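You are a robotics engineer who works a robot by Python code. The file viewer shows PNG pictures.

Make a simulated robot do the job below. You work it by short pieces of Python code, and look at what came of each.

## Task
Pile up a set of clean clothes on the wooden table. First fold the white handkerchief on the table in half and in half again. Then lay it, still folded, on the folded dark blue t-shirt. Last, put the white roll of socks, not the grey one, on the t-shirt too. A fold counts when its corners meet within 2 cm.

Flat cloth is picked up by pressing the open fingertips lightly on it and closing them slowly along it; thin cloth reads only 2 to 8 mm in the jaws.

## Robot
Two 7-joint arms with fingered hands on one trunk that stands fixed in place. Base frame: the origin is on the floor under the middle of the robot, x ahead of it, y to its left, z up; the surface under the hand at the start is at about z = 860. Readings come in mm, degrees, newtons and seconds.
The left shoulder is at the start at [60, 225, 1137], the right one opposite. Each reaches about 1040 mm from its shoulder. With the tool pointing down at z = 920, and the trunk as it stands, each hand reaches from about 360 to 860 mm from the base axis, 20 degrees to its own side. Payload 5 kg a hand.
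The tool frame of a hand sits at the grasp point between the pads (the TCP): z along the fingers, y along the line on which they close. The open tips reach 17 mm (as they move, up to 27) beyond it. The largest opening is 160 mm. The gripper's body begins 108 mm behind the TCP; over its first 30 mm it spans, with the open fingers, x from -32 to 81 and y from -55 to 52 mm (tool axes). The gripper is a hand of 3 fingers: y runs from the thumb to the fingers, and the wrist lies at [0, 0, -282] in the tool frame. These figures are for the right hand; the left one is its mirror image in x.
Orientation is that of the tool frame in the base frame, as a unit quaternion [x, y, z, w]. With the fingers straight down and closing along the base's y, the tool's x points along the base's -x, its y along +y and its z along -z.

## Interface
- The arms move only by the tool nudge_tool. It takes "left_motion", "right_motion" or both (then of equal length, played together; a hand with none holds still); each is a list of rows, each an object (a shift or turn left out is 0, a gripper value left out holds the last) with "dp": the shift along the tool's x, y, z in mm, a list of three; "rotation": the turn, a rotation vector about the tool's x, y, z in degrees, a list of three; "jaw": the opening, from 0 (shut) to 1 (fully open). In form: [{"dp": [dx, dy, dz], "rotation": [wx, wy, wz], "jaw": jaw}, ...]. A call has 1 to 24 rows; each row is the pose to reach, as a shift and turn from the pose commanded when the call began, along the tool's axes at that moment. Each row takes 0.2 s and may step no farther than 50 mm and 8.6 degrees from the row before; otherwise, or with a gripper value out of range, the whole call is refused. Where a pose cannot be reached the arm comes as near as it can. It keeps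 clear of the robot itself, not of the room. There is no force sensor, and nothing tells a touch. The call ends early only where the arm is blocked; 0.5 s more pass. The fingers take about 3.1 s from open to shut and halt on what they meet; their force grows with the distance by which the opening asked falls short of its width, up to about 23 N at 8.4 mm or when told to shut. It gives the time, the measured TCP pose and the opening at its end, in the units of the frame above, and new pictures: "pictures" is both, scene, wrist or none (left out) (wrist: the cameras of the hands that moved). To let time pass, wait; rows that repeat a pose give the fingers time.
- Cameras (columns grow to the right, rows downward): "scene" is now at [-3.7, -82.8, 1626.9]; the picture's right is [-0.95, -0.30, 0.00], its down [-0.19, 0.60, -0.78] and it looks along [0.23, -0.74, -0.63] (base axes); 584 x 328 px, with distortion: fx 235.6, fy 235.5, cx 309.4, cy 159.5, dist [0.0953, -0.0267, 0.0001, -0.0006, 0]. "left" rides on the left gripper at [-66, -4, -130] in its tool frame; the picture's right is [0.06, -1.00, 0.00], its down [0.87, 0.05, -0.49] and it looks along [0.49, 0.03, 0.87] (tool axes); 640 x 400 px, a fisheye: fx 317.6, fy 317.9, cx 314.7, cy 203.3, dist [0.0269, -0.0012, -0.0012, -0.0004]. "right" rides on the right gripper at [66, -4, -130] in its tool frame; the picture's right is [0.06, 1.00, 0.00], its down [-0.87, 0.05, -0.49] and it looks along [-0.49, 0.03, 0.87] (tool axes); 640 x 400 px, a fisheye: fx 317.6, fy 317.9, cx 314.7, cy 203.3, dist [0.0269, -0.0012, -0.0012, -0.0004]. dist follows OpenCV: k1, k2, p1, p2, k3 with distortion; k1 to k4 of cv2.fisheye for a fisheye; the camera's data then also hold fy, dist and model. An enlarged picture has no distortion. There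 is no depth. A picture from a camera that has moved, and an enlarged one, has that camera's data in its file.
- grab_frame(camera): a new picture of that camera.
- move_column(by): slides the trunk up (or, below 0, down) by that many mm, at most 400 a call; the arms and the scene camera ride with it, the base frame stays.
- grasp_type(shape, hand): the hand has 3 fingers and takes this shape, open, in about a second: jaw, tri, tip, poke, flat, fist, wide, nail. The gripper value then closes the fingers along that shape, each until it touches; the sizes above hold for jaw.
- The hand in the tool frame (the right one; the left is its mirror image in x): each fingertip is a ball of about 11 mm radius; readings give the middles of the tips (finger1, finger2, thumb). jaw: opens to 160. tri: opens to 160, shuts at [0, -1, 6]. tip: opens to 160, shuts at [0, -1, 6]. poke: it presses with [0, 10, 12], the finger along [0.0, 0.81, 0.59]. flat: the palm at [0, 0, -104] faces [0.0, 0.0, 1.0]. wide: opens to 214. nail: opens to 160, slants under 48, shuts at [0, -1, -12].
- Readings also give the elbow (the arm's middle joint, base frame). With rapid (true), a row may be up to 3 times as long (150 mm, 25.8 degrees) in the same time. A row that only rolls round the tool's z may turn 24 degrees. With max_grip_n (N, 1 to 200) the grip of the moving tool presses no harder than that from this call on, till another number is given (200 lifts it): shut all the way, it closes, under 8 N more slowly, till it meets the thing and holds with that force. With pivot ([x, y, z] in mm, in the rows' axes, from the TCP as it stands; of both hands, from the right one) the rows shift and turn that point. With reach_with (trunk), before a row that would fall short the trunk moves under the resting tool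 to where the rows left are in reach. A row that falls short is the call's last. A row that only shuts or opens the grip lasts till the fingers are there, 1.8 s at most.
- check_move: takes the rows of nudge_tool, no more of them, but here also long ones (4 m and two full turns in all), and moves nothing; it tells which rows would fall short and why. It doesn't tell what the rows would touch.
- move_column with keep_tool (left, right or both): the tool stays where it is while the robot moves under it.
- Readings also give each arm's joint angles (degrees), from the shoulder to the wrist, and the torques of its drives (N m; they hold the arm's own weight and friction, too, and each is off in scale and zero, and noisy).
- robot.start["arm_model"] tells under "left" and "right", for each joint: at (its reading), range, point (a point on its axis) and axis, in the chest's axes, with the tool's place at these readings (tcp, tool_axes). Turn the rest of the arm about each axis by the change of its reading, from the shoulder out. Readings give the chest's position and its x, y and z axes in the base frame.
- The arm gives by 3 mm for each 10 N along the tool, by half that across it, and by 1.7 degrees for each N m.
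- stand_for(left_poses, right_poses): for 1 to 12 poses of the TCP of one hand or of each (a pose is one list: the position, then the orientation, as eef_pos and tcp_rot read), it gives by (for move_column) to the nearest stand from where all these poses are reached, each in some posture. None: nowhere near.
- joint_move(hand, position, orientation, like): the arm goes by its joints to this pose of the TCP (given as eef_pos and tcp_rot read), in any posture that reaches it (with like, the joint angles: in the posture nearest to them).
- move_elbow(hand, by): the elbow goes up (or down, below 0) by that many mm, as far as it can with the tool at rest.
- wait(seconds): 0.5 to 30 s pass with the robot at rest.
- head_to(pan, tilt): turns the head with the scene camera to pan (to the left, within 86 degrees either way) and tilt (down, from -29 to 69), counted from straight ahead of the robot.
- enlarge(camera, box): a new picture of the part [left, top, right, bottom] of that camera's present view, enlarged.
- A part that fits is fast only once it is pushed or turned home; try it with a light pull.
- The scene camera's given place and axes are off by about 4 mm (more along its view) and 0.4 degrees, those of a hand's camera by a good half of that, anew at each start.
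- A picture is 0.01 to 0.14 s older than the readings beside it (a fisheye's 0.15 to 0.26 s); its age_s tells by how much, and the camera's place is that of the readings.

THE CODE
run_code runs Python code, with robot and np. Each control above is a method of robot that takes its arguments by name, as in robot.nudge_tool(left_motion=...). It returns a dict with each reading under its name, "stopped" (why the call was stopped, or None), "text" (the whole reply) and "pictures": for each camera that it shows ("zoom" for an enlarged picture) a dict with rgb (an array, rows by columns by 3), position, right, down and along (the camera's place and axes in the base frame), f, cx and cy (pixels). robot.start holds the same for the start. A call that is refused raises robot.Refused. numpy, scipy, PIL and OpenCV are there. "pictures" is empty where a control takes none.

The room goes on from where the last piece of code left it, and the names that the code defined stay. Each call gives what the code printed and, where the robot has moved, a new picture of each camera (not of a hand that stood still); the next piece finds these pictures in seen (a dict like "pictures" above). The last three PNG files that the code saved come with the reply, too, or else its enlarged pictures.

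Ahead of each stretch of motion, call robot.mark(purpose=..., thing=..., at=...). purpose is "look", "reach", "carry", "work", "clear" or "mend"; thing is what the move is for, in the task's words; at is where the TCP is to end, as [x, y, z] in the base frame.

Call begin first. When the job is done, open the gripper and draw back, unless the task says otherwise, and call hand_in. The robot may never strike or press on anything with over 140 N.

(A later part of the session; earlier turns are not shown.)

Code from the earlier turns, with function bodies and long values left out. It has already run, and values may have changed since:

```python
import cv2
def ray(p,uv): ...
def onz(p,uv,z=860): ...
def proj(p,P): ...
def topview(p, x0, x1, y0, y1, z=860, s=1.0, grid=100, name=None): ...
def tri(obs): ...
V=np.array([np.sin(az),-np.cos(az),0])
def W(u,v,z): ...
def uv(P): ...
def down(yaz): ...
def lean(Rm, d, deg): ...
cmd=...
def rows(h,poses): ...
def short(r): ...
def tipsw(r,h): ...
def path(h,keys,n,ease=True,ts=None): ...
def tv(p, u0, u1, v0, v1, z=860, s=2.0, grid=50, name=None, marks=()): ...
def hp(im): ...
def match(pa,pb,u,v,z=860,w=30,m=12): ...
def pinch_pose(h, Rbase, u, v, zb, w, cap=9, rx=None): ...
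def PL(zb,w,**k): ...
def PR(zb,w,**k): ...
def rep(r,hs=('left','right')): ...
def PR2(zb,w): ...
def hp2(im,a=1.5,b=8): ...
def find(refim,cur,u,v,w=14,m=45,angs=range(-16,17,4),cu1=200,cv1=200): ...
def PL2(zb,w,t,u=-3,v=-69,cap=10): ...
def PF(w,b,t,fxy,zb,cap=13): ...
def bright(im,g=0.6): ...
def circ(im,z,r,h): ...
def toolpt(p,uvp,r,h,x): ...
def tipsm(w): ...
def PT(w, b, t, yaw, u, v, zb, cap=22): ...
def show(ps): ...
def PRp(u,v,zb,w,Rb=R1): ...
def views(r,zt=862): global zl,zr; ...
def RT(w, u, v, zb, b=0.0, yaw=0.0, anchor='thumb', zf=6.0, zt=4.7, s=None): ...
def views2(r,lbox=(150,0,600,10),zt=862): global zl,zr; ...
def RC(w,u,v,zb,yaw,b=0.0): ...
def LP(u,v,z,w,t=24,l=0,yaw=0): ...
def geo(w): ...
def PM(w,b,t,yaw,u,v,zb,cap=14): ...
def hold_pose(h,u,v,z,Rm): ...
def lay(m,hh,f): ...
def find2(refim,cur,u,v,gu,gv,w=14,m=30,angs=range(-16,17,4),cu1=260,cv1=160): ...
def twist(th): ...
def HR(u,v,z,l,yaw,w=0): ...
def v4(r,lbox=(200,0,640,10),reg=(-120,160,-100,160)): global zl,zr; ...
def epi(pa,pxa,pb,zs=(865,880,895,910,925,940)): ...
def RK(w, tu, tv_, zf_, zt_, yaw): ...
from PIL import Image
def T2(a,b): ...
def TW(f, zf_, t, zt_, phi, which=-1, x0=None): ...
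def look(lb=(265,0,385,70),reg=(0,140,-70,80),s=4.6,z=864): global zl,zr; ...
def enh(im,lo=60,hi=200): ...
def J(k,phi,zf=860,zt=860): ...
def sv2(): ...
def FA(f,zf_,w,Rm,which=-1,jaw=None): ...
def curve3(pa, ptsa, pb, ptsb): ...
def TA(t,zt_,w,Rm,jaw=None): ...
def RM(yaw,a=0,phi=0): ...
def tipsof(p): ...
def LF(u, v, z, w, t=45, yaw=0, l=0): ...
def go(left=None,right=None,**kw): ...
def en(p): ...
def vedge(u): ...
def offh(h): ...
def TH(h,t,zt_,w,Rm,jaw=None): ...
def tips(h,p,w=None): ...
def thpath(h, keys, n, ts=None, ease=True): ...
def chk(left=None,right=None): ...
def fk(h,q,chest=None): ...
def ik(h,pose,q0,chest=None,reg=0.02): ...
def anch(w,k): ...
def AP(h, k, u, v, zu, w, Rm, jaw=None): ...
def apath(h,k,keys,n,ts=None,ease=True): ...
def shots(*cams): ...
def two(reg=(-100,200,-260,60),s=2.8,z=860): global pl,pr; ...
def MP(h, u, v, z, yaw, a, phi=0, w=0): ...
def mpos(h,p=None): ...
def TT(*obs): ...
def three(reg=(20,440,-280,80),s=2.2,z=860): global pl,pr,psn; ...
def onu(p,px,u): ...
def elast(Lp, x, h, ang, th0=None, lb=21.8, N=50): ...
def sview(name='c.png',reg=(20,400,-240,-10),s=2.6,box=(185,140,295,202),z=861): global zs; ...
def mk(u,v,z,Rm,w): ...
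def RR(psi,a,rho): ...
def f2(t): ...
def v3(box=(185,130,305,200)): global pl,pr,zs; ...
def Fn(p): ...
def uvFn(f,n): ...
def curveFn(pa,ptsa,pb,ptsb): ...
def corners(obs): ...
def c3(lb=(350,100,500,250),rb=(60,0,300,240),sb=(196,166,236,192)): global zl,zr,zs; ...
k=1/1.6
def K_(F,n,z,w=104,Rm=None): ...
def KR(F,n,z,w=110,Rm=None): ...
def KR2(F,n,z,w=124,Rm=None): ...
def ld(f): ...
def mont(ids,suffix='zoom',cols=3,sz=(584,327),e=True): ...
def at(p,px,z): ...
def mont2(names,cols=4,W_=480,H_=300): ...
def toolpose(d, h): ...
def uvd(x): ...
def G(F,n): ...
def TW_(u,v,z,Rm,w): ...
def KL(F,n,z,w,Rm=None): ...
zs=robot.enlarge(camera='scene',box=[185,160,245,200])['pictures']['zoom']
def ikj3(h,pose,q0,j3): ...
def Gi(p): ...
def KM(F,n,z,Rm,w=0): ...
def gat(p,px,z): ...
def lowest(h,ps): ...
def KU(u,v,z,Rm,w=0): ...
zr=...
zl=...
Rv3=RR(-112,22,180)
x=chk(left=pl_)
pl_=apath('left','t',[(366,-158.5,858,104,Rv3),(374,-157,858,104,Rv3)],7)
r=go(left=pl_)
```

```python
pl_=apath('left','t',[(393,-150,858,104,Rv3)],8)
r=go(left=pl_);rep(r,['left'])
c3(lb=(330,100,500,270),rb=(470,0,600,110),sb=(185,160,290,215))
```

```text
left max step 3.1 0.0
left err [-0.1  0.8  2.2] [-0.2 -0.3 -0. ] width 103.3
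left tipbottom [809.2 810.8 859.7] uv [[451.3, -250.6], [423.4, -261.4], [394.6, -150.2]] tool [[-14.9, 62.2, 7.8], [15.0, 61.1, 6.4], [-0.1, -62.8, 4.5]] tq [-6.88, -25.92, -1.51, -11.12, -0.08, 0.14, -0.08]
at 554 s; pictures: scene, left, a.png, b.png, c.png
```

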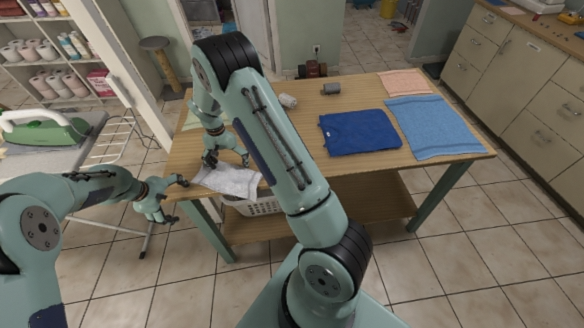

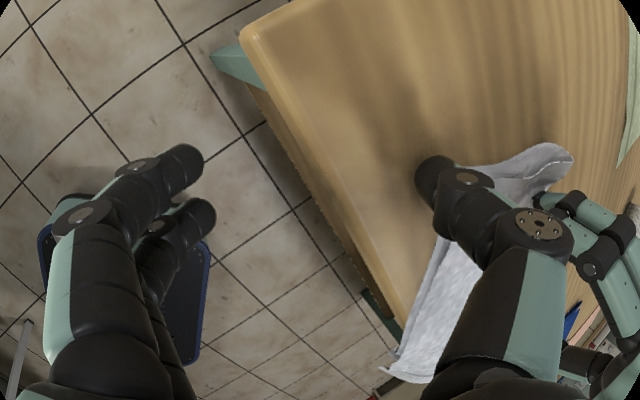

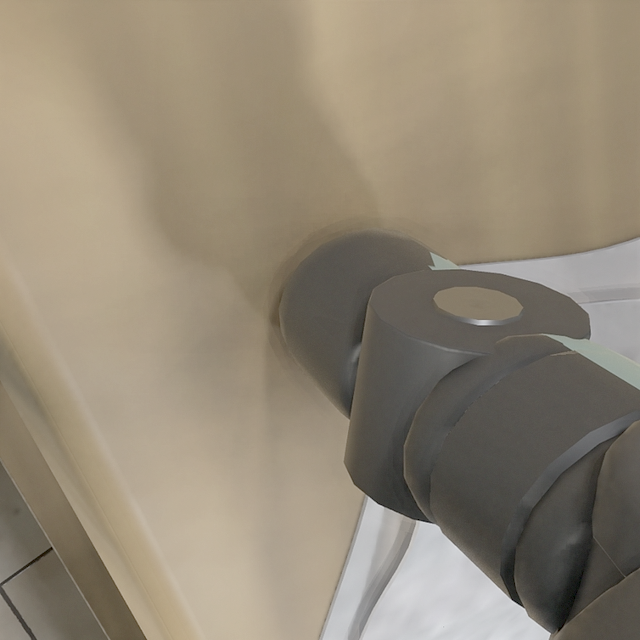

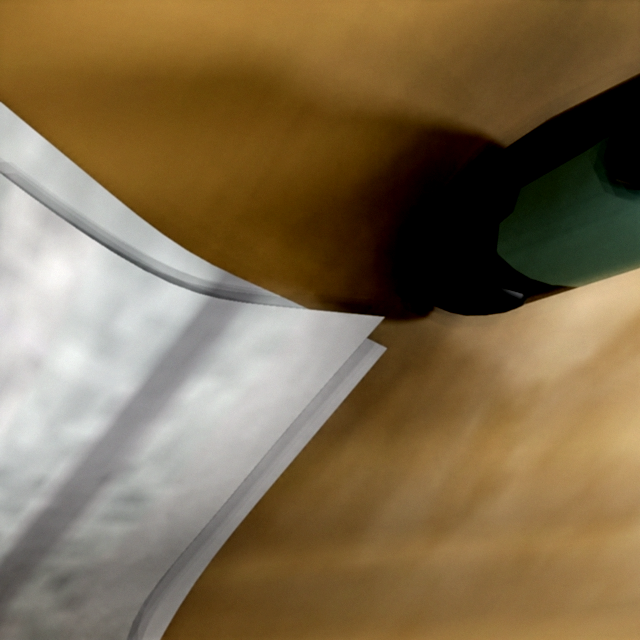

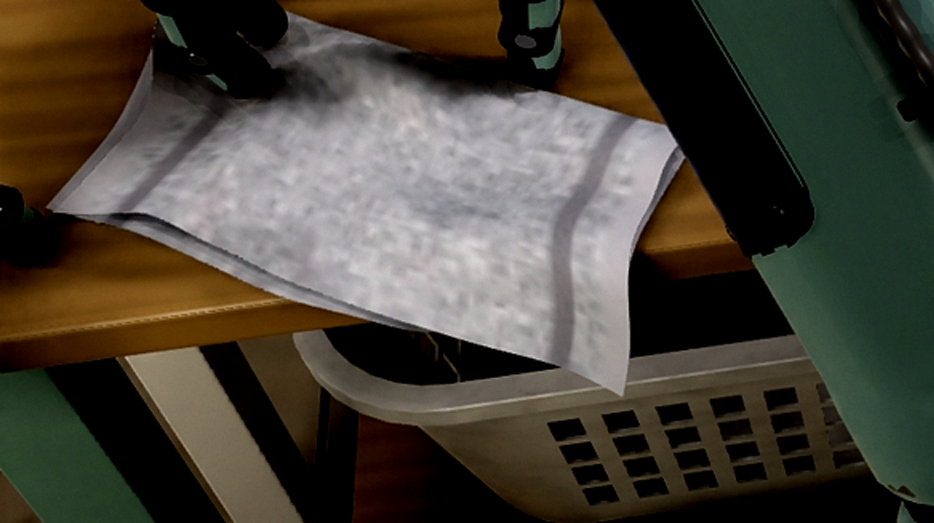

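```python
def uat(p,px,z): return np.ravel(uv(onz(p,np.array([px],float),z)[0]))
print('B',uat(zr,(385,316),863),'C',uat(zr,(386,348),861))
zr2=robot.enlarge(camera='right',box=[0,0,640,300])['pictures']['zoom']
Image.fromarray(tv(zr2,40,440,-290,0,z=863,s=2.2)).save('a.png')
zl=robot.enlarge(camera='left',box=[350,300,470,400])['pictures']['zoom'];Image.fromarray(en(zl)['rgb']).save('b.png')
zs=robot.enlarge(camera='scene',box=[230,175,275,210])['pictures']['zoom'];Image.fromarray(cv2.resize(enh(zs['rgb'],20,200),None,fx=1.6,fy=1.6,interpolation=cv2.INTER_CUBIC)).save('c.png')
```

```text
B [ 384.9 -141. ] C [ 389.2 -135.8]
at 554 s; pictures: a.png, b.png, c.png
```

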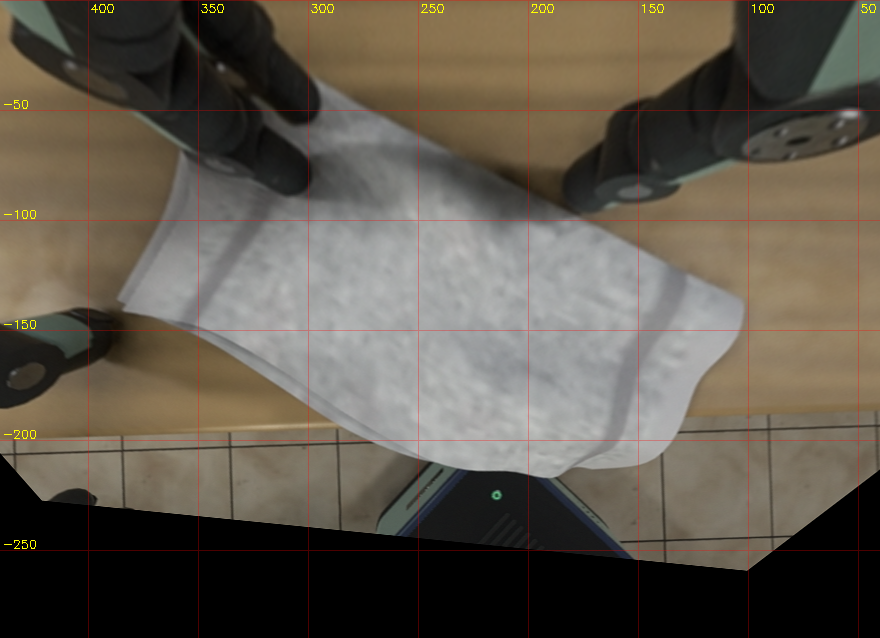

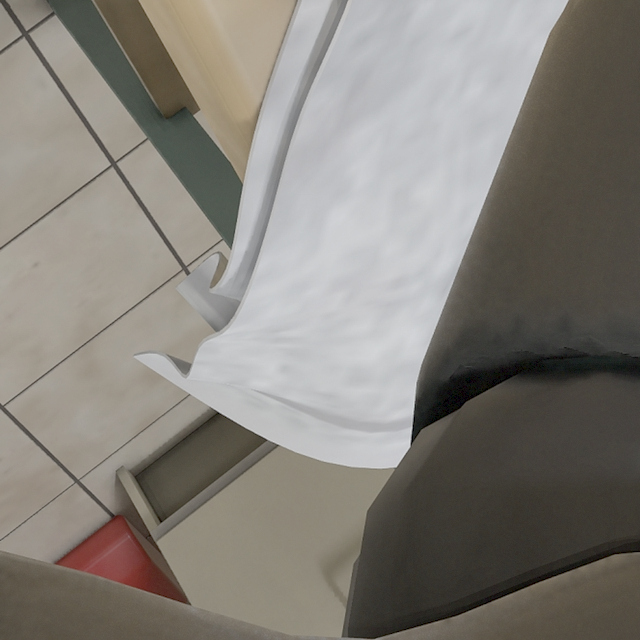

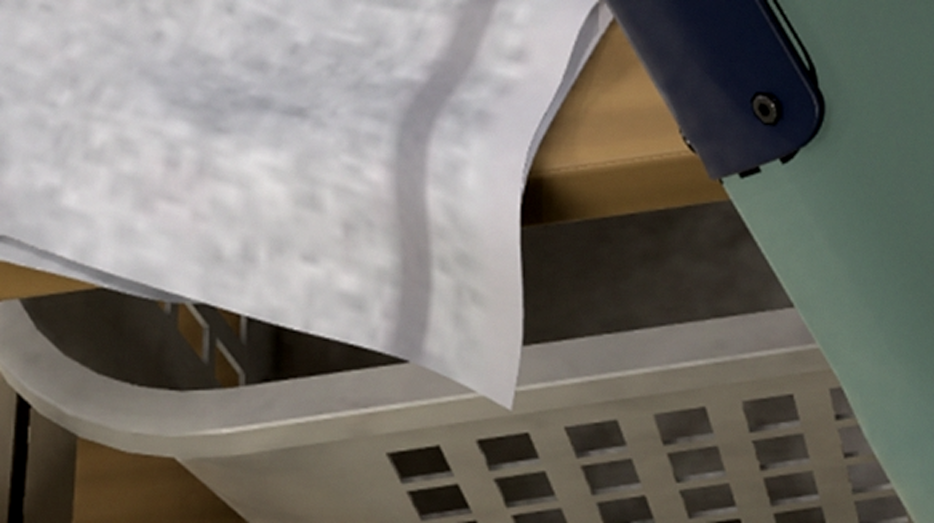

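```python
robot.mark(purpose='work',thing='white handkerchief',at=list(map(float,AP('right','f',305,-72,859.8,104,RM(-10))[0])))
pr_=apath('right','f',[(304,-65,876,104,RM(-12)),(305,-72,878,104,RM(-27)),(305,-72,859.8,104,RM(-27))],10,ts=[0,0.25,0.65,1])
pl_=apath('left','t',[(392,-155,885,104,Rv3),(330,-225,905,90,RR(-108,28,170))],10,ts=[0,0.3,1])
x=chk(left=pl_,right=pr_)
if 'every row is in reach' in x['text']:
    r=go(left=pl_,right=pr_);rep(r)
    # strip now: C at (389,-136), angle 28; wanted: C at (385,-160), angle 11
    def rot(a): a=np.radians(a);return np.array([[np.cos(a),-np.sin(a)],[np.sin(a),np.cos(a)]])
    pn=np.array([385,-160])+rot(-17)@(np.array([305,-72])-np.array([389,-136]));print(pn)
    pr_=apath('right','f',[(pn[0],pn[1],859.8,104,RM(-10))],14)
    r=go(right=pr_);rep(r)
    zr2=robot.enlarge(camera='right',box=[0,0,640,300])['pictures']['zoom']
    Image.fromarray(tv(zr2,40,440,-290,0,z=863,s=2.2)).save('a.png')
    zs=robot.enlarge(camera='scene',box=[185,160,290,215])['pictures']['zoom'];Image.fromarray(cv2.resize(enh(zs['rgb'],20,200),None,fx=1.6,fy=1.6,interpolation=cv2.INTER_CUBIC)).save('c.png')
```

```text
right max step 8.1 4.6
left max step 19.9 2.7
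every row is in reach
left fingertips at the last pose, as now bent (base frame): [[537.0, -114.0, 858.0], [512.0, -131.0, 861.0], [590.0, -211.0, 919.0]]
right fingertips at the last pose, as now bent (base frame): [[666.0, -320.0, 871.0], [675.0, -349.0, 870.0], [549.0, -371.0, 872.0]]
left err [-0.3  1.8  1.2] [-0.3 -0.4  0.2] width 88.8
right err [-0.3  1.1  2.2] [-0.1 -0.5  0.3] width 104.1
left tipbottom [851.6 853.7 905. ] uv [[357.8, -319.4], [329.2, -324.4], [331.7, -225.7]] tool [[-14.9, 53.9, 6.1], [14.2, 54.3, 6.0], [0.4, -56.1, 5.4]] tq [-5.43, -22.25, -0.34, -9.84, -0.04, 0.03, -0.03]
right tipbottom [862.1 862.1 862.5] uv [[311.2, -87.8], [298.2, -60.6], [192.1, -131.1]] tool [[15.3, 61.9, 5.9], [-14.8, 62.5, 6.1], [0.5, -63.9, 4.6]] tq [-11.11, -13.8, 1.47, -5.45, -0.2, 0.18, 0.15]
[323.3821896  -74.23727242]
right max step 1.8 1.5
right err [1.1 0.5 2.3] [ 0.  -0.7  0.3] width 104.4
left tipbottom [851.6 853.4 905.5] uv [[357.8, -320.9], [329.2, -324.9], [332.0, -225.8]] tool [[-14.7, 54.6, 5.4], [14.2, 54.3, 6.0], [0.0, -56.8, 4.9]] tq [-4.79, -22.88, 0.96, -10.36, 0.0, 0.11, -0.26]
right tipbottom [862.3 861.3 862.5] uv [[325.7, -89.8], [321.5, -59.5], [199.2, -96.3]] tool [[15.3, 61.9, 5.9], [-15.2, 62.8, 7.1], [0.5, -63.9, 4.6]] tq [-9.76, -14.91, 2.93, -5.54, -0.12, 0.21, 0.05]
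at 560 s; pictures: scene, right, left, a.png, c.png
```

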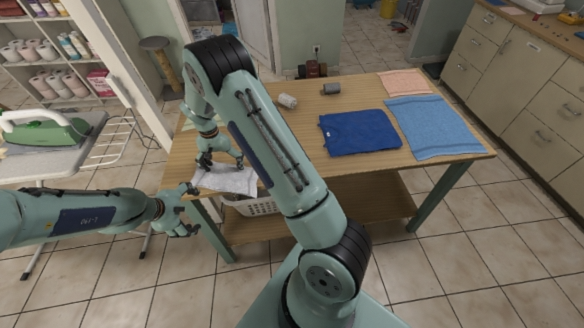

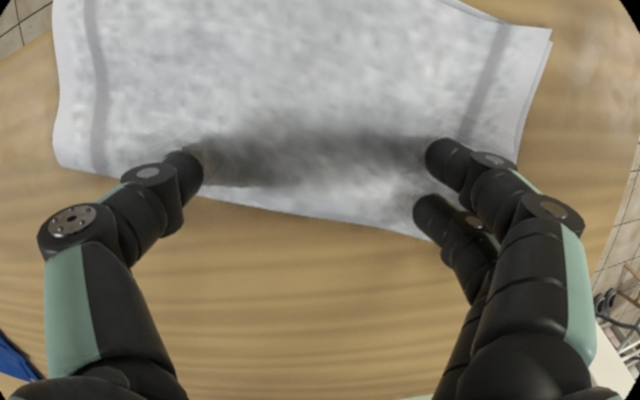

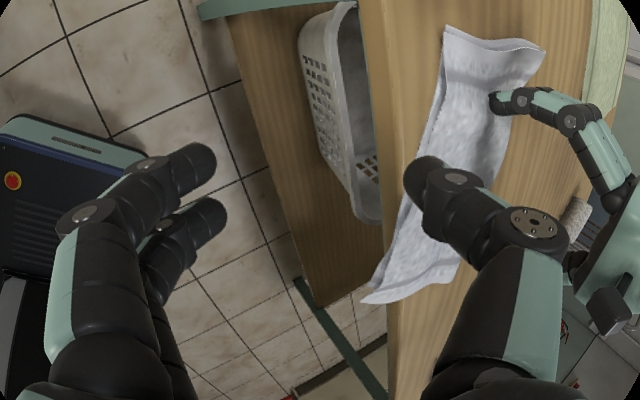

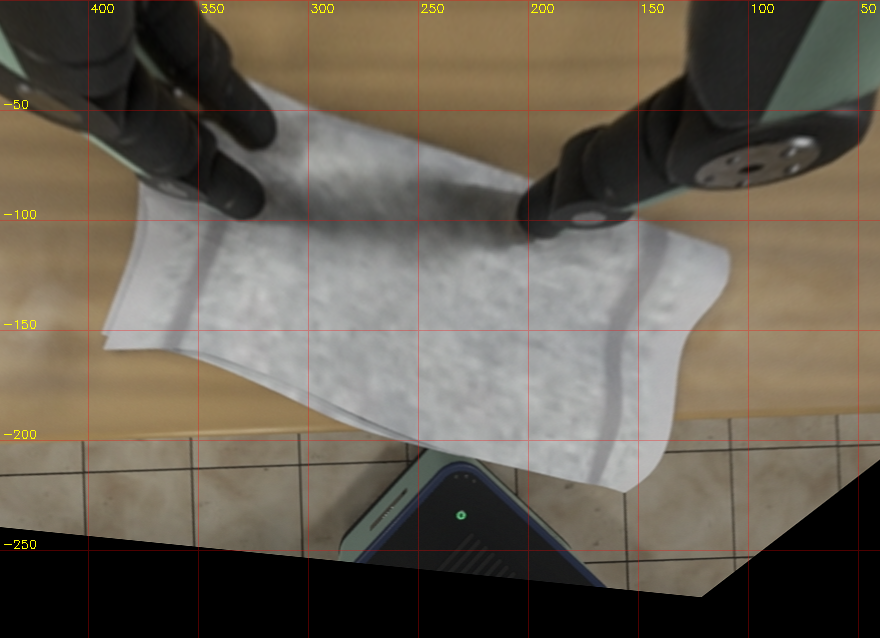

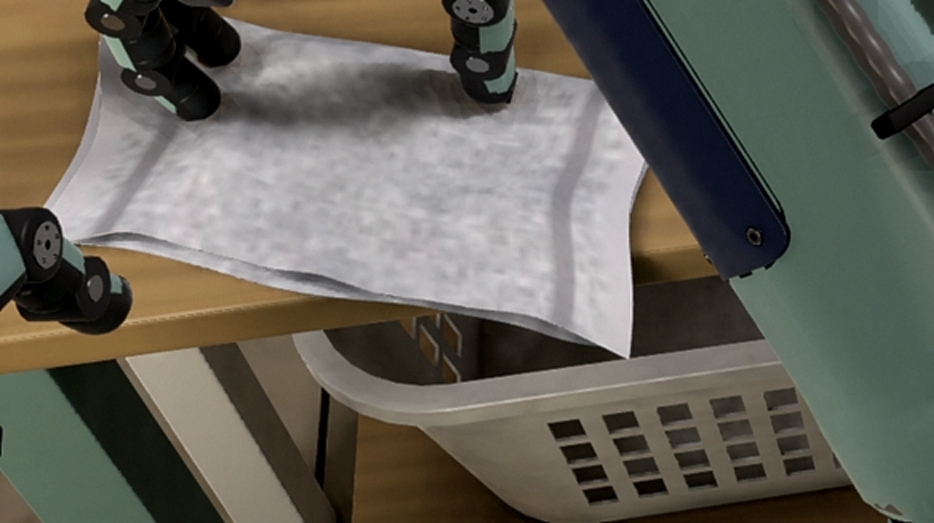

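```python
pr_=apath('right','f',[(pn[0]+3,pn[1]+3,859.8,104,RM(-1))],8)
r=go(right=pr_);rep(r,['right'])
zr2=robot.enlarge(camera='right',box=[0,0,640,300])['pictures']['zoom']
Image.fromarray(tv(zr2,40,440,-290,0,z=863,s=2.2)).save('a.png')
zl=robot.enlarge(camera='left',box=[340,250,440,330])['pictures']['zoom'];Image.fromarray(en(zl)['rgb']).save('b.png')
zs=robot.enlarge(camera='scene',box=[230,172,275,207])['pictures']['zoom'];Image.fromarray(cv2.resize(enh(zs['rgb'],20,200),None,fx=1.6,fy=1.6,interpolation=cv2.INTER_CUBIC)).save('c.png')
```

```text
right max step 2.0 1.4
right err [0.5 1.2 1.9] [ 0.1 -0.4  0.4] width 104.4
right tipbottom [862.1 862.3 862.3] uv [[327.0, -88.0], [327.3, -57.9], [200.4, -74.4]] tool [[15.5, 62.6, 5.5], [-14.6, 63.2, 5.4], [0.5, -63.9, 4.6]] tq [-10.39, -15.31, 1.83, -6.88, -0.5, 0.14, 0.16]
at 562 s; pictures: scene, right, a.png, b.png, c.png
```

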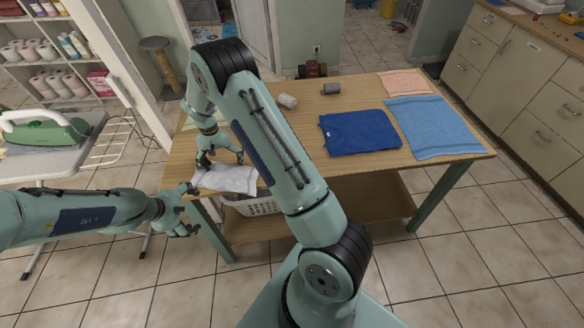

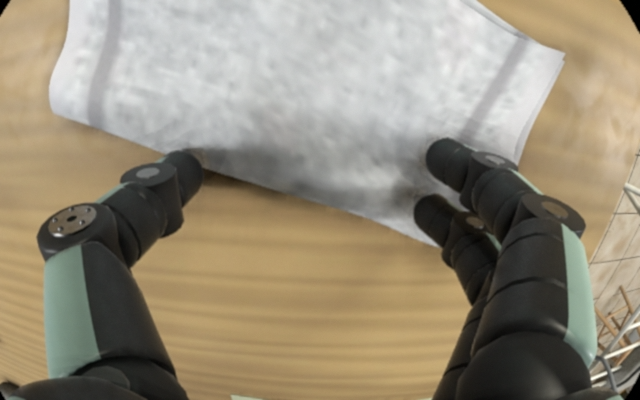

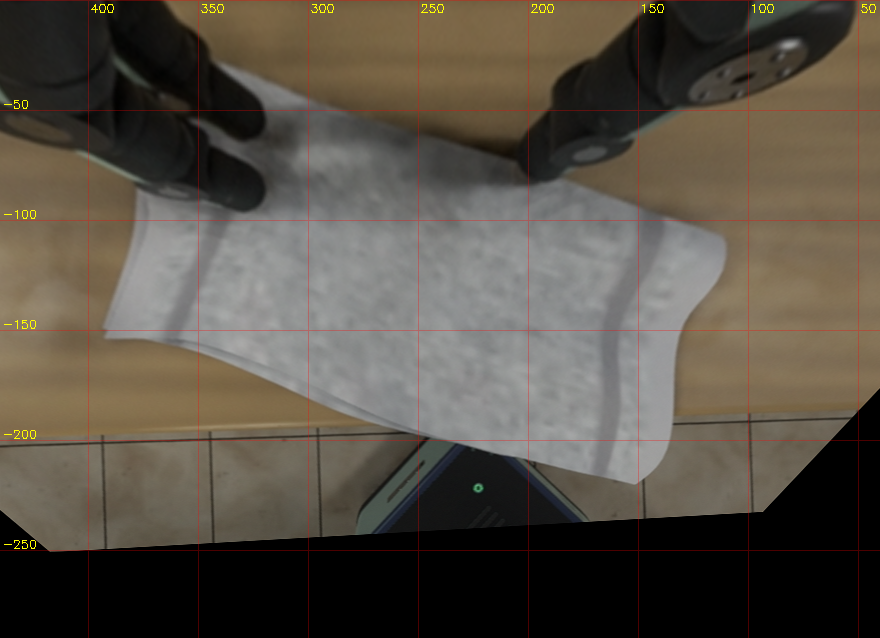

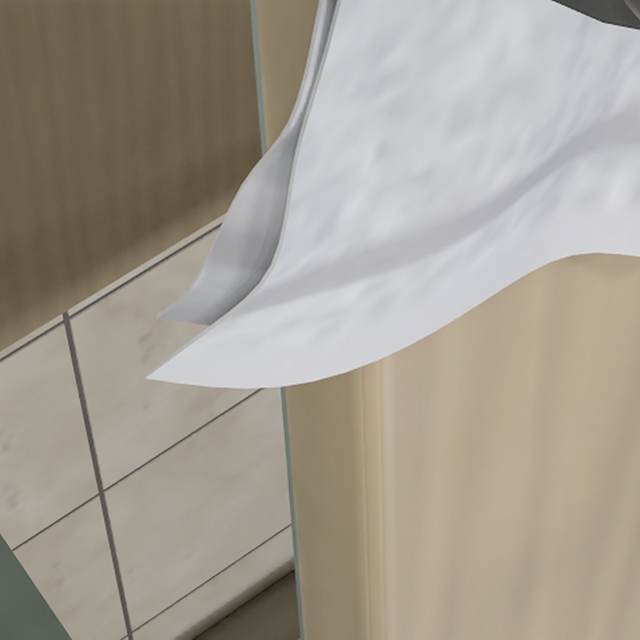

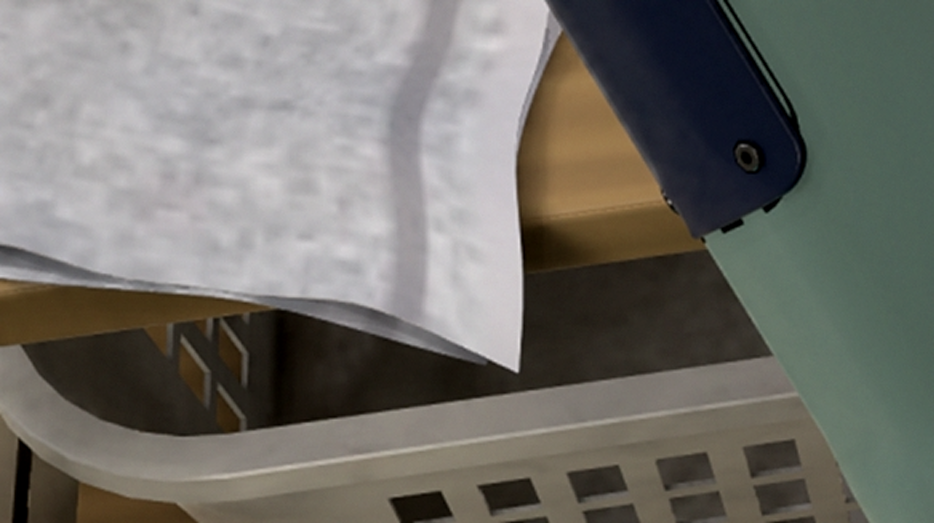

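```python
P=corners({'A':[(zl,(145,378)),(zs,(519*k,374*k))],'D':[(zl,(157,318)),(zs,(490*k,365*k))]})
z_=robot.enlarge(camera='right',box=[500,20,600,120])['pictures']['zoom'];Image.fromarray(enh(z_['rgb'])).save('b.png')
z2_=robot.enlarge(camera='left',box=[420,0,560,110])['pictures']['zoom'];Image.fromarray(en(z2_)['rgb']).save('a.png')
```

```text
A ([144.4, -229.3], 846.3, [0.5, 0.5]) [-235.5, -132.9]
D ([152.4, -223.2], 842.4, [0.4, 0.4]) [-225.8, -130.0]
{'AD': (10.1, 10.8)}
at 562 s; pictures: b.png, a.png
```

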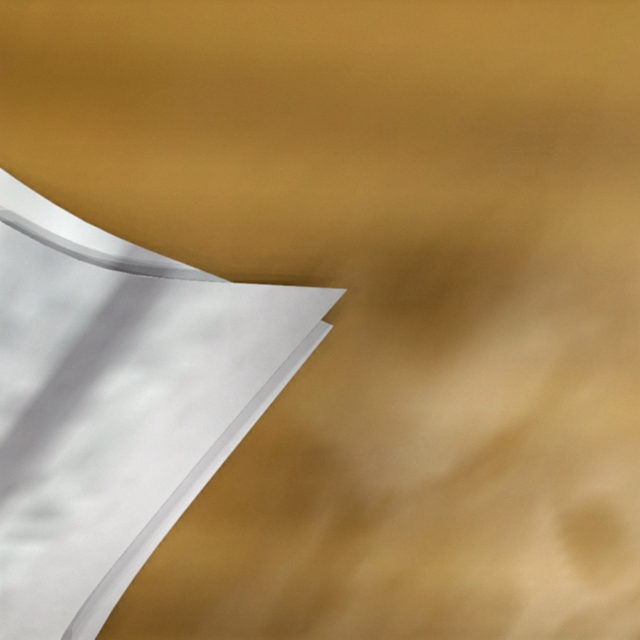

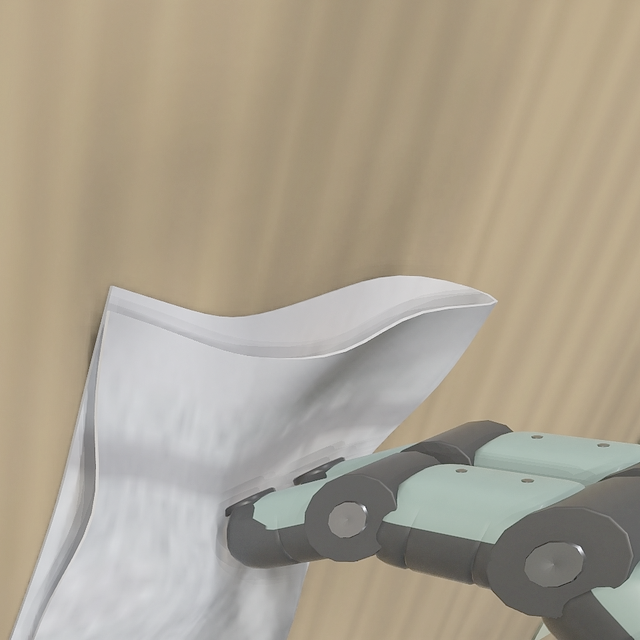

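```python
robot.mark(purpose='reach',thing='white handkerchief',at=list(map(float,AP('left','t',163,-215,812,80,RR(-94,45,0))[0])))
pl_=path('left',[TW_(290,-300,895,RR(-103,34,100),80),TW_(210,-305,880,RR(-96,42,25),80)],22,ease=False,ts=[0,0.48,1])
pr_=apath('right','f',[(327,-72,885,104,RM(-4)),(310,120,950,110,RM(-95,0,8))],22,ts=[0,0.15,1])
x=chk(left=pl_,right=pr_)
q=np.array(r['left_joint angles']);print(q)
for q_ in pl_[3::4]: print(tips('left',q_).tolist())
```

```text
left max step 8.5 7.1
right max step 15.3 6.1
every row is in reach
left fingertips at the last pose, as now bent (base frame): [[437.0, -281.0, 905.0], [464.0, -272.0, 913.0], [442.0, -187.0, 841.0]]
right fingertips at the last pose, as now bent (base frame): [[816.0, -459.0, 964.0], [793.0, -477.0, 960.0], [726.0, -368.0, 963.0]]
[ -39.4   52.6  -12.6  107.  -129.5  -13.2  -66.3]
[[286.5, -325.2, 861.7], [313.9, -333.1, 852.3], [341.0, -239.4, 901.6]]
[[252.6, -313.8, 873.9], [271.3, -332.2, 859.3], [342.2, -261.5, 892.6]]
[[229.0, -298.6, 887.6], [234.4, -322.5, 870.3], [331.2, -288.1, 879.9]]
[[212.3, -282.0, 898.0], [203.1, -305.2, 881.4], [304.2, -311.4, 861.8]]
[[201.6, -267.7, 901.2], [180.0, -284.7, 889.2], [261.1, -328.4, 842.9]]
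at 562 s; pictures: scene
```

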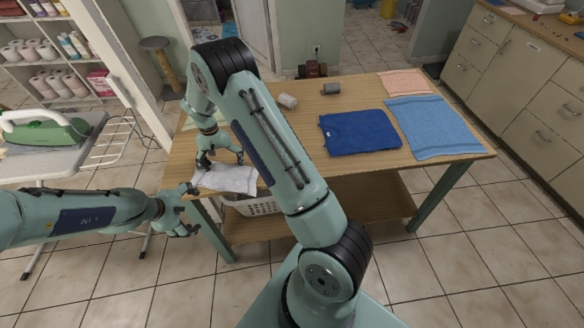

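```python
r=go(left=pl_,right=pr_);rep(r);print(r['left_joint angles'],r['left_elbow'])
RP=RR(-96,44,0)
pl_=apath('left','t',[(172,-275,812,80,RP),(164,-258,808,80,RP)],10,ts=[0,0.7,1])
print(tips('left',pl_[-1]))
x=chk(left=pl_)
```

```text
left err [-0.1 -0.1  0.2] [0.  0.1 0.2] width 80.3
right err [1.  1.1 1.1] [-0.4 -0.   0.3] width 108.6
left tipbottom [890.4 897.9 832.7] uv [[172.6, -274.1], [198.6, -261.9], [236.2, -333.2]] tool [[-14.6, 51.0, 6.1], [15.1, 50.5, 6.9], [0.6, -52.2, 5.4]] tq [-5.33, -19.46, 8.74, -4.15, -1.09, -0.49, -0.13]
right tipbottom [953.7 949.4 951.4] uv [[326.1, 119.8], [297.1, 117.2], [322.3, -12.5]] tool [[14.9, 65.0, 5.3], [-14.6, 64.7, 5.6], [0.1, -66.6, 4.9]] tq [-13.01, -20.09, -0.39, -9.02, 0.16, 0.14, 0.08]
[1.7, 77.8, 52.5, 126.6, -155.9, 70.1, 42.6] [462.3, 232.0, 1212.3]
left max step 14.0 4.4
[[ 170.9 -182.7  878. ]
 [ 141.  -185.8  878. ]
 [ 164.  -258.   808. ]]
every row is in reach
left fingertips at the last pose, as now bent (base frame): [[476.0, -364.0, 889.0], [500.0, -346.0, 888.0], [443.0, -295.0, 818.0]]
at 567 s; pictures: scene, right, left
```

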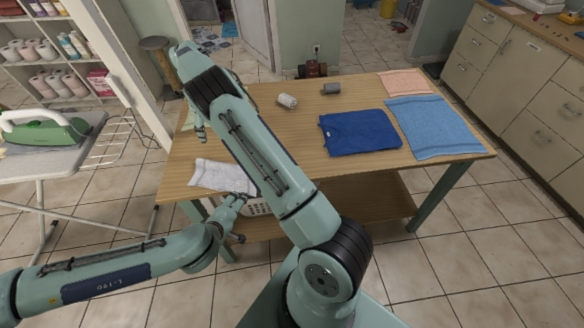

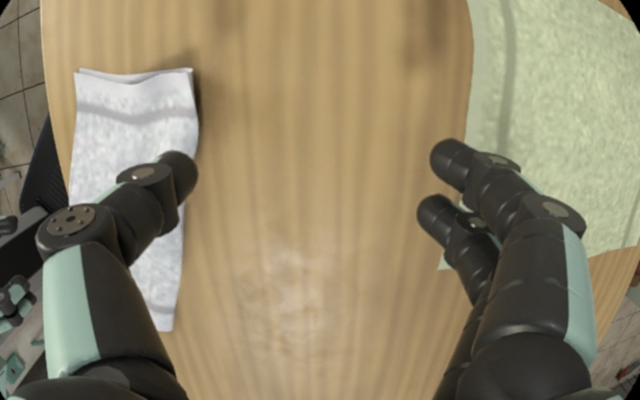

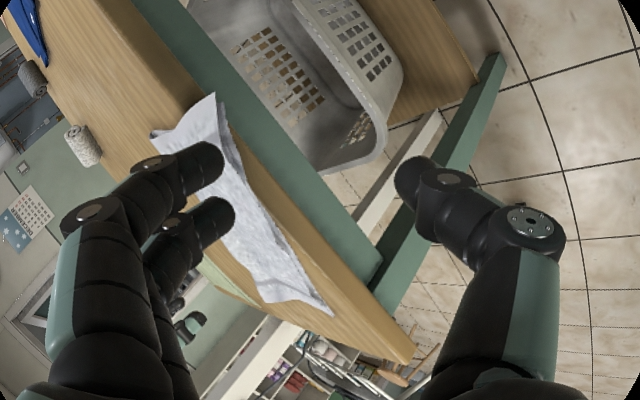

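```python
pl_=apath('left','t',[(172,-280,814,84,RP),(164,-256,809,84,RP)],10,ts=[0,0.7,1])
r=go(left=pl_);rep(r,['left']);print(r['left_joint angles'])
c3(lb=(230,100,430,300),rb=(40,40,220,220),sb=(230,172,275,207))
```

```text
left max step 13.0 4.4
left err [1.2 1.3 0.8] [ 0.  -0.1 -0.1] width 83.0
left tipbottom [880.4 879.7 808.5] uv [[143.5, -181.0], [172.7, -177.4], [166.2, -254.8]] tool [[-14.7, 51.8, 6.3], [14.7, 51.6, 7.2], [0.0, -52.7, 5.4]] tq [-5.27, -20.64, 10.28, -3.15, -1.28, -0.71, -0.09]
[-3.2, 92.1, 57.7, 110.7, -159.6, 74.1, 56.5]
at 569 s; pictures: scene, left, a.png, b.png, c.png
```

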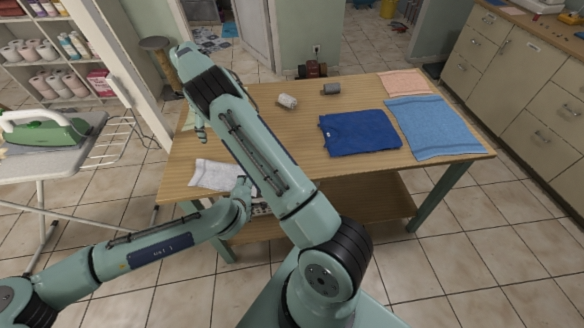

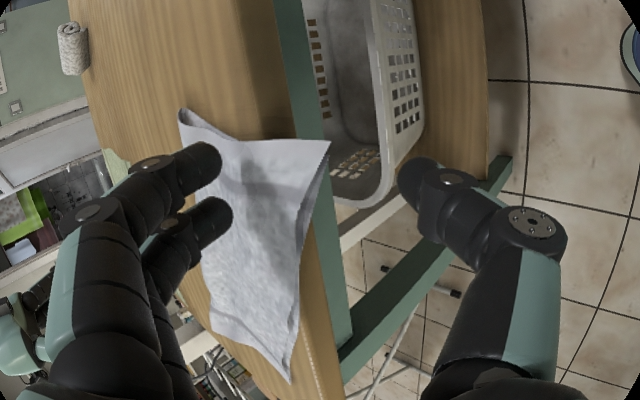

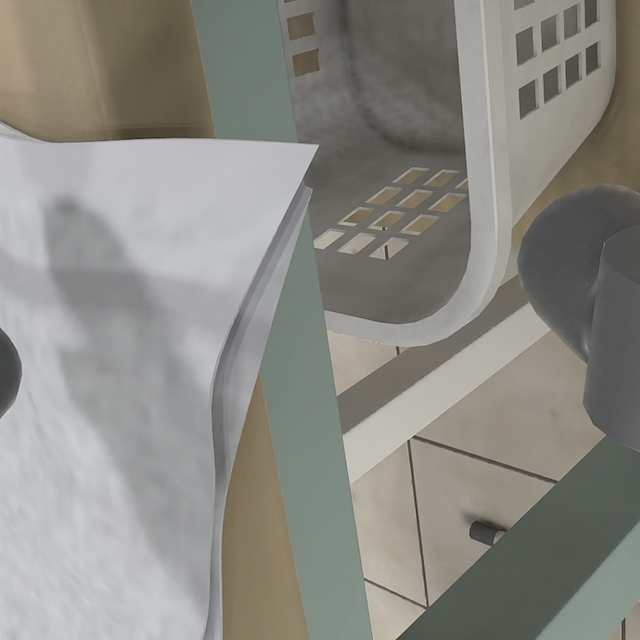

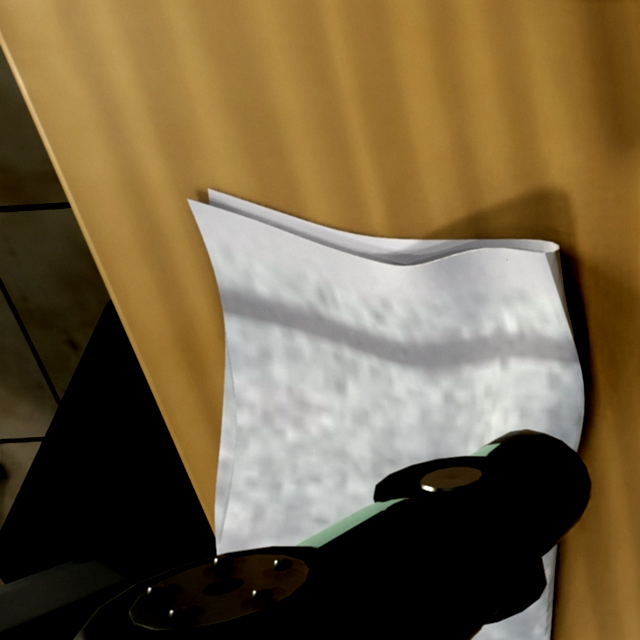

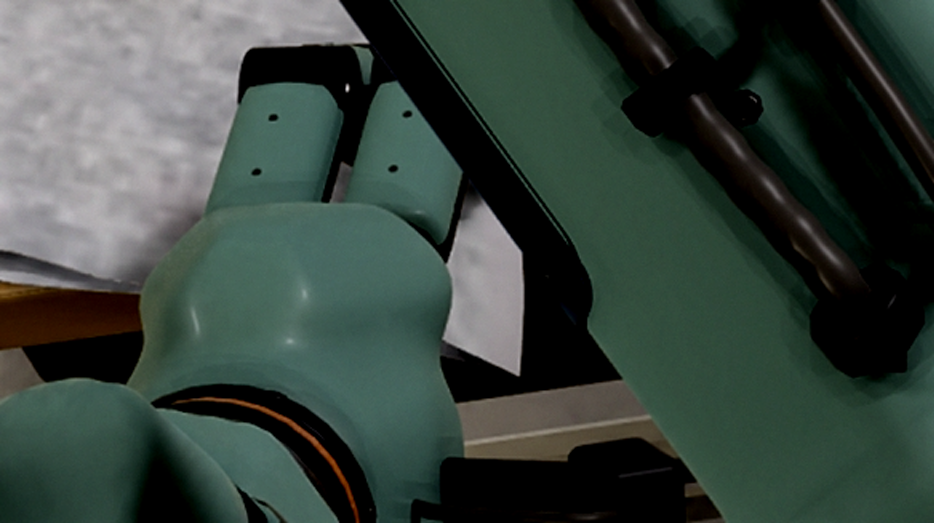

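```python
RP=RR(-98,43,0)
robot.mark(purpose='reach',thing='white handkerchief',at=list(map(float,AP('left','t',160,-215,849,0,RP)[0])))
pl_=apath('left','t',[(161,-220,812,80,RP),(160,-215,830,58,RP),(160,-215,847,30,RP),(160,-215,849,0,RP)],19,ts=[0,0.22,0.42,0.66,1],ease=False)
pl_=pl_+[pl_[-1]]*2
for q_ in pl_[2::3]: print(tips('left',q_).tolist())
x=chk(left=pl_)
if 'every row is in reach' in x['text']:
    r=go(left=pl_);rep(r,['left']);print(r['left_joint angles'],r['left_grip_width'])
    c3(lb=(230,100,430,300),rb=(40,40,220,220),sb=(230,172,275,207))
```

```text
left max step 12.1 0.5
[[166.3, -147.7, 880.9], [136.5, -151.6, 880.9], [161.6, -225.4, 810.7]]
[[165.3, -145.9, 882.1], [135.6, -150.1, 882.1], [160.3, -216.5, 819.2]]
[[167.0, -159.0, 883.8], [137.3, -163.1, 883.8], [160.0, -215.0, 834.6]]
[[169.2, -175.1, 880.2], [139.5, -179.2, 880.2], [160.0, -215.0, 846.3]]
[[171.5, -190.9, 866.5], [141.7, -195.1, 866.5], [160.0, -215.0, 848.2]]
[[172.3, -196.9, 860.8], [142.6, -201.1, 860.8], [160.0, -215.0, 848.9]]
[[172.5, -198.2, 859.4], [142.8, -202.4, 859.4], [160.0, -215.0, 849.0]]
every row is in reach
left fingertips at the last pose, as now bent (base frame): [[485.0, -377.0, 898.0], [509.0, -360.0, 899.0], [452.0, -305.0, 827.0]]
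left err [0.3 1.3 3.6] [-0.2 -0.5  0.3] width 2.5
left tipbottom [861.  862.3 850.1] uv [[144.6, -201.3], [174.2, -196.4], [161.7, -215.3]] tool [[-14.9, 9.0, 5.6], [15.1, 10.5, 5.4], [0.1, -10.2, 2.4]] tq [-6.02, -19.44, 8.01, -3.11, -0.35, -0.23, -0.1]
[-3.5, 91.9, 59.5, 108.4, -156.0, 72.5, 52.5] 2.5
at 574 s; pictures: scene, left, a.png, b.png, c.png
```

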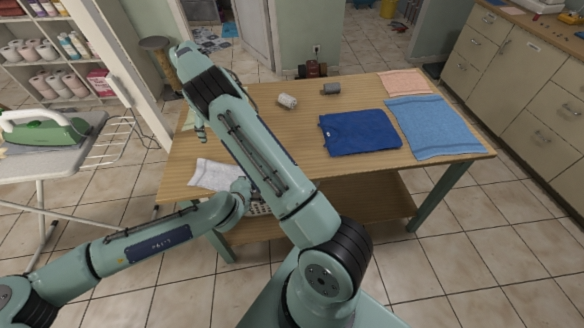

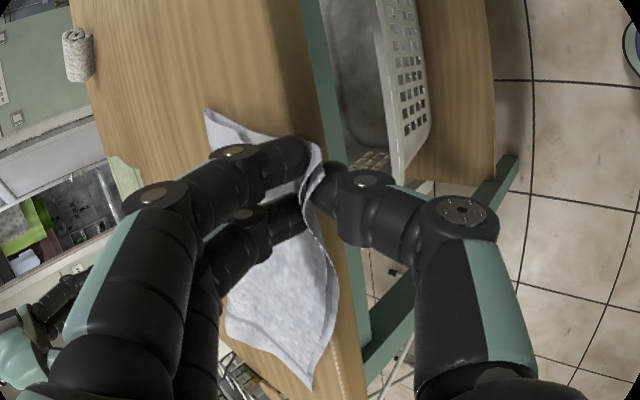

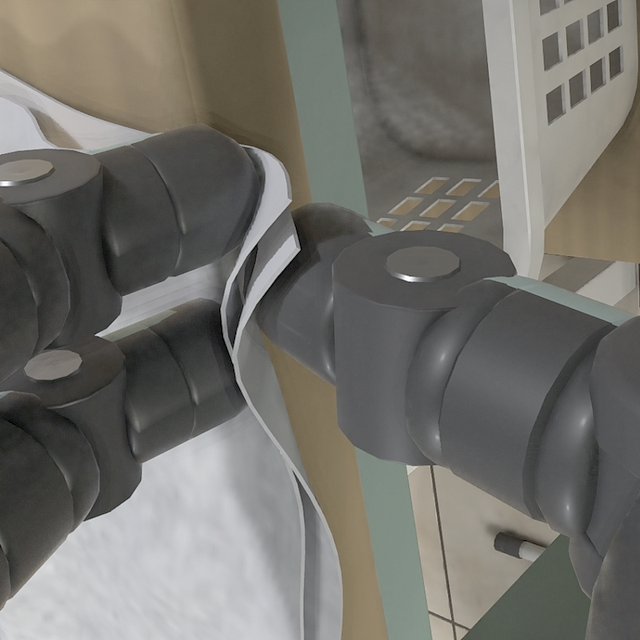

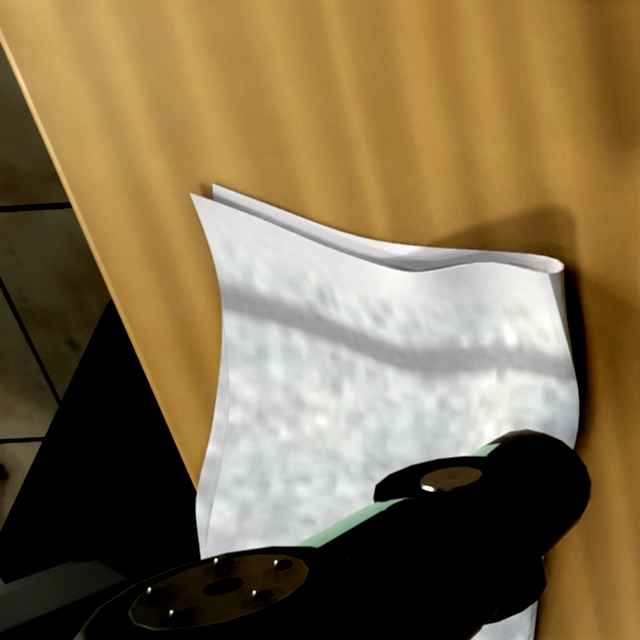

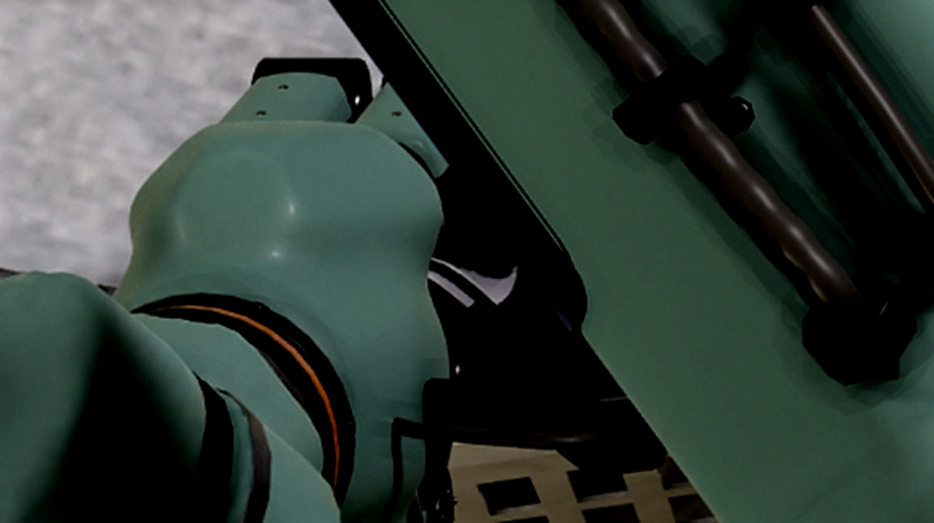

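```python
P=corners({'A':[(zl,(291,203)),(zs,(497*k,303*k))],'D':[(zl,(299,248)),(zs,(470*k,305*k))]})
t_=tipsw(r,'left');mm=(t_[2]+(t_[0]+t_[1])/2)/2;print('pinch',np.ravel(uv(mm)),mm[2],t_)
for nm in 'AD': print(nm,np.linalg.norm(W(*P[nm])-mm))
zs2=robot.enlarge(camera='scene',box=[180,150,240,200])['pictures']['zoom'];Image.fromarray(cv2.resize(enh(zs2['rgb'],20,200),None,fx=1.6,fy=1.6,interpolation=cv2.INTER_CUBIC)).save('c.png')
print('B',uat(zr,(190,194),864),'C',uat(zr,(212,183),861),'Eb',uat(zr,(562,262),866),uat(zr,(562,262),875))
Image.fromarray(tv(robot.enlarge(camera='right',box=[0,0,400,400])['pictures']['zoom'],40,440,-290,20,z=863,s=2.2)).save('a.png')
```

```text
A ([143.5, -226.1], 875.2, [1.7, 1.7]) [-235.2, -129.6]
D ([150.7, -224.0], 872.8, [1.7, 1.7]) [-227.7, -130.2]
{'AD': (7.5, 7.9)}
pinch [ 160.5 -207.1] 866.8791571571732 [[ 466.08024819 -351.00858325  871.95305067]
 [ 491.06155031 -334.38145174  873.28084666]
 [ 468.98059643 -329.13221593  861.14136565]]
A 26.862375169750678
D 20.45632940373807
B [ 396.7 -154.2] C [ 400.2 -148.4] Eb [374.1 -36.8] [373.7 -33.4]
at 574 s; pictures: c.png, a.png
```

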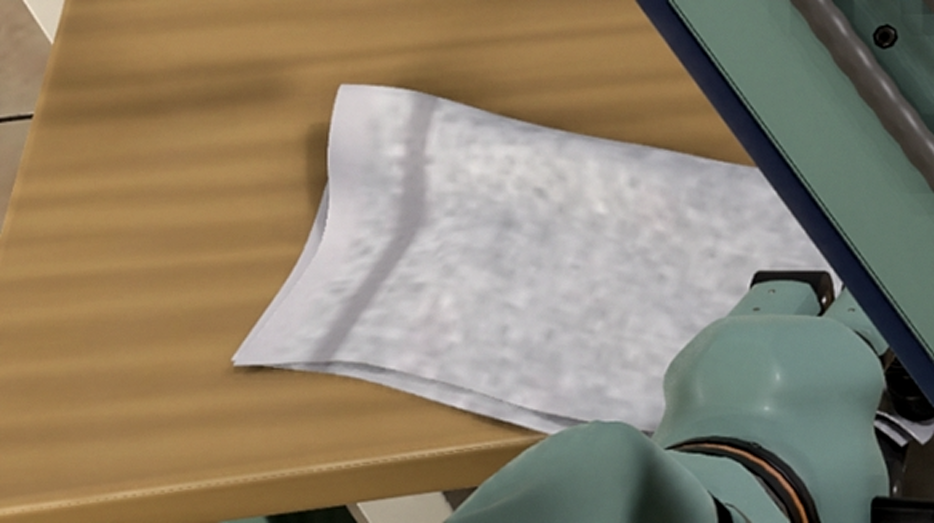

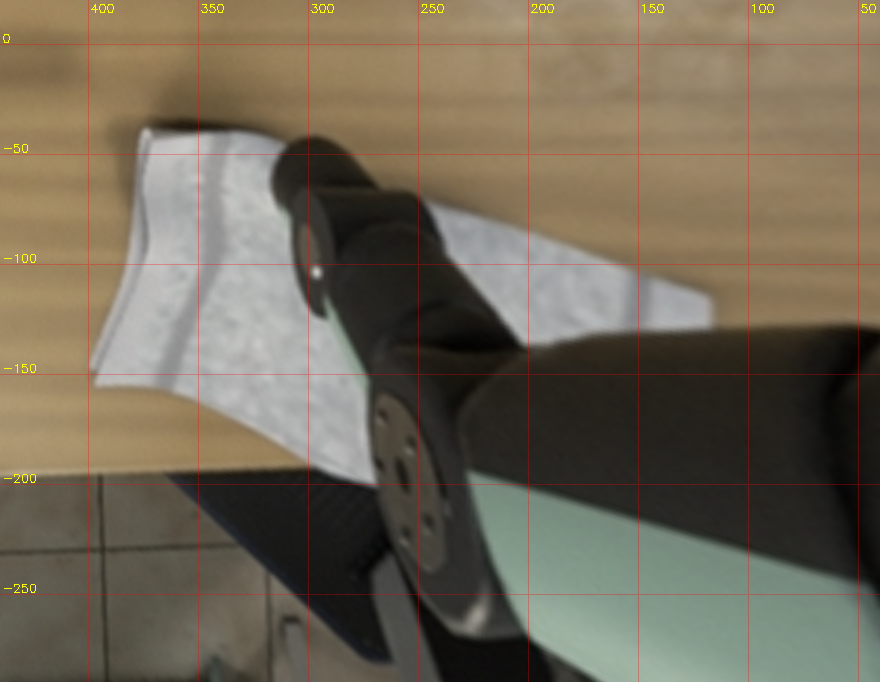

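```python
aH=np.radians(17.8);FH=np.array([np.cos(aH),np.sin(aH)]);nH=np.array([-np.sin(aH),np.cos(aH)]);OH=np.array([398,-152.])
def Hh(F,n): return OH+F*FH+n*nH
def Hi(p): d=np.array(p[:2])-OH;return np.round([d@FH,d@nH],1)
def KH(F,n,z,Rm,w=0):
    g_=Hh(F,n);return (g_[0],g_[1],z-11,w,Rm)
keys=[KH(-232,25,912,RR(-100,43,-22)),KH(-196,30,953,RR(-104,42,-55)),KH(-139,34,968,RR(-110,41,-95)),KH(-80,28,945,RR(-118,39,-135)),KH(-42,21,910,RR(-126,37,-170))]
pl_=apath('left','m',keys,24,ts=[0,0.14,0.33,0.56,0.79,1],ease=False)
print([lowest('left',q_)[2] for q_ in pl_])
robot.mark(purpose='work',thing='white handkerchief',at=list(map(float,pl_[-1][0])))
x=chk(left=pl_)
```

```text
left max step 15.9 6.6
[np.float64(861.8), np.float64(875.4), np.float64(887.7), np.float64(898.6), np.float64(909.5), np.float64(919.6), np.float64(928.1), np.float64(934.4), np.float64(939.6), np.float64(944.5), np.float64(945.6), np.float64(945.8), np.float64(945.2), np.float64(943.6), np.float64(940.2), np.float64(935.4), np.float64(929.9), np.float64(924.2), np.float64(919.0), np.float64(914.1), np.float64(908.8), np.float64(903.0), np.float64(896.9), np.float64(890.5)]
every row is in reach
left fingertips at the last pose, as now bent (base frame): [[673.0, -243.0, 905.0], [643.0, -242.0, 901.0], [656.0, -257.0, 916.0]]
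at 574 s; pictures: scene
```

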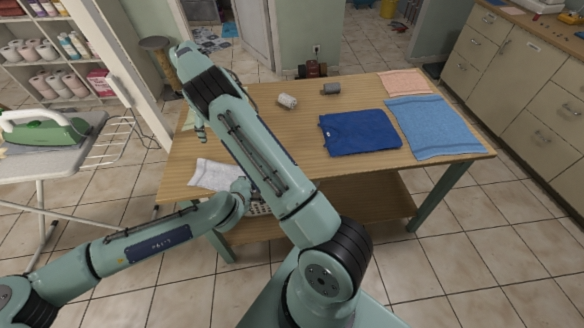

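```python
c=cmd['right'];tr=(c[0]+45*V,c[1],c[2])
pr_=path('right',[tr],8);pr_=pr_+[pr_[-1]]*16
r=go(left=pl_,right=pr_);rep(r,['left']);print(r['left_joint angles'],r['left_grip_width'])
c3(lb=(200,80,520,400),rb=(20,40,240,260),sb=(180,150,250,200))
```

```text
right max step 7.3 0.0
left err [0.3 1.  0.8] [-0.  -0.2  0.3] width 2.5
right err [-0.7  1.7  1.5] [-0.4 -0.   0.3] width 108.6
left tipbottom [892.9 890.3 904.1] uv [[368.4, -137.9], [346.4, -159.1], [347.2, -139.6]] tool [[-14.9, 9.0, 5.6], [15.7, 8.7, 4.9], [0.3, -9.5, 3.2]] tq [-8.19, -25.5, 8.47, 0.91, 0.12, -0.8, -0.14]
[9.0, 104.1, 92.6, 74.4, -126.0, 84.8, 126.8] 2.5
at 580 s; pictures: scene, right, left, a.png, b.png, c.png
```

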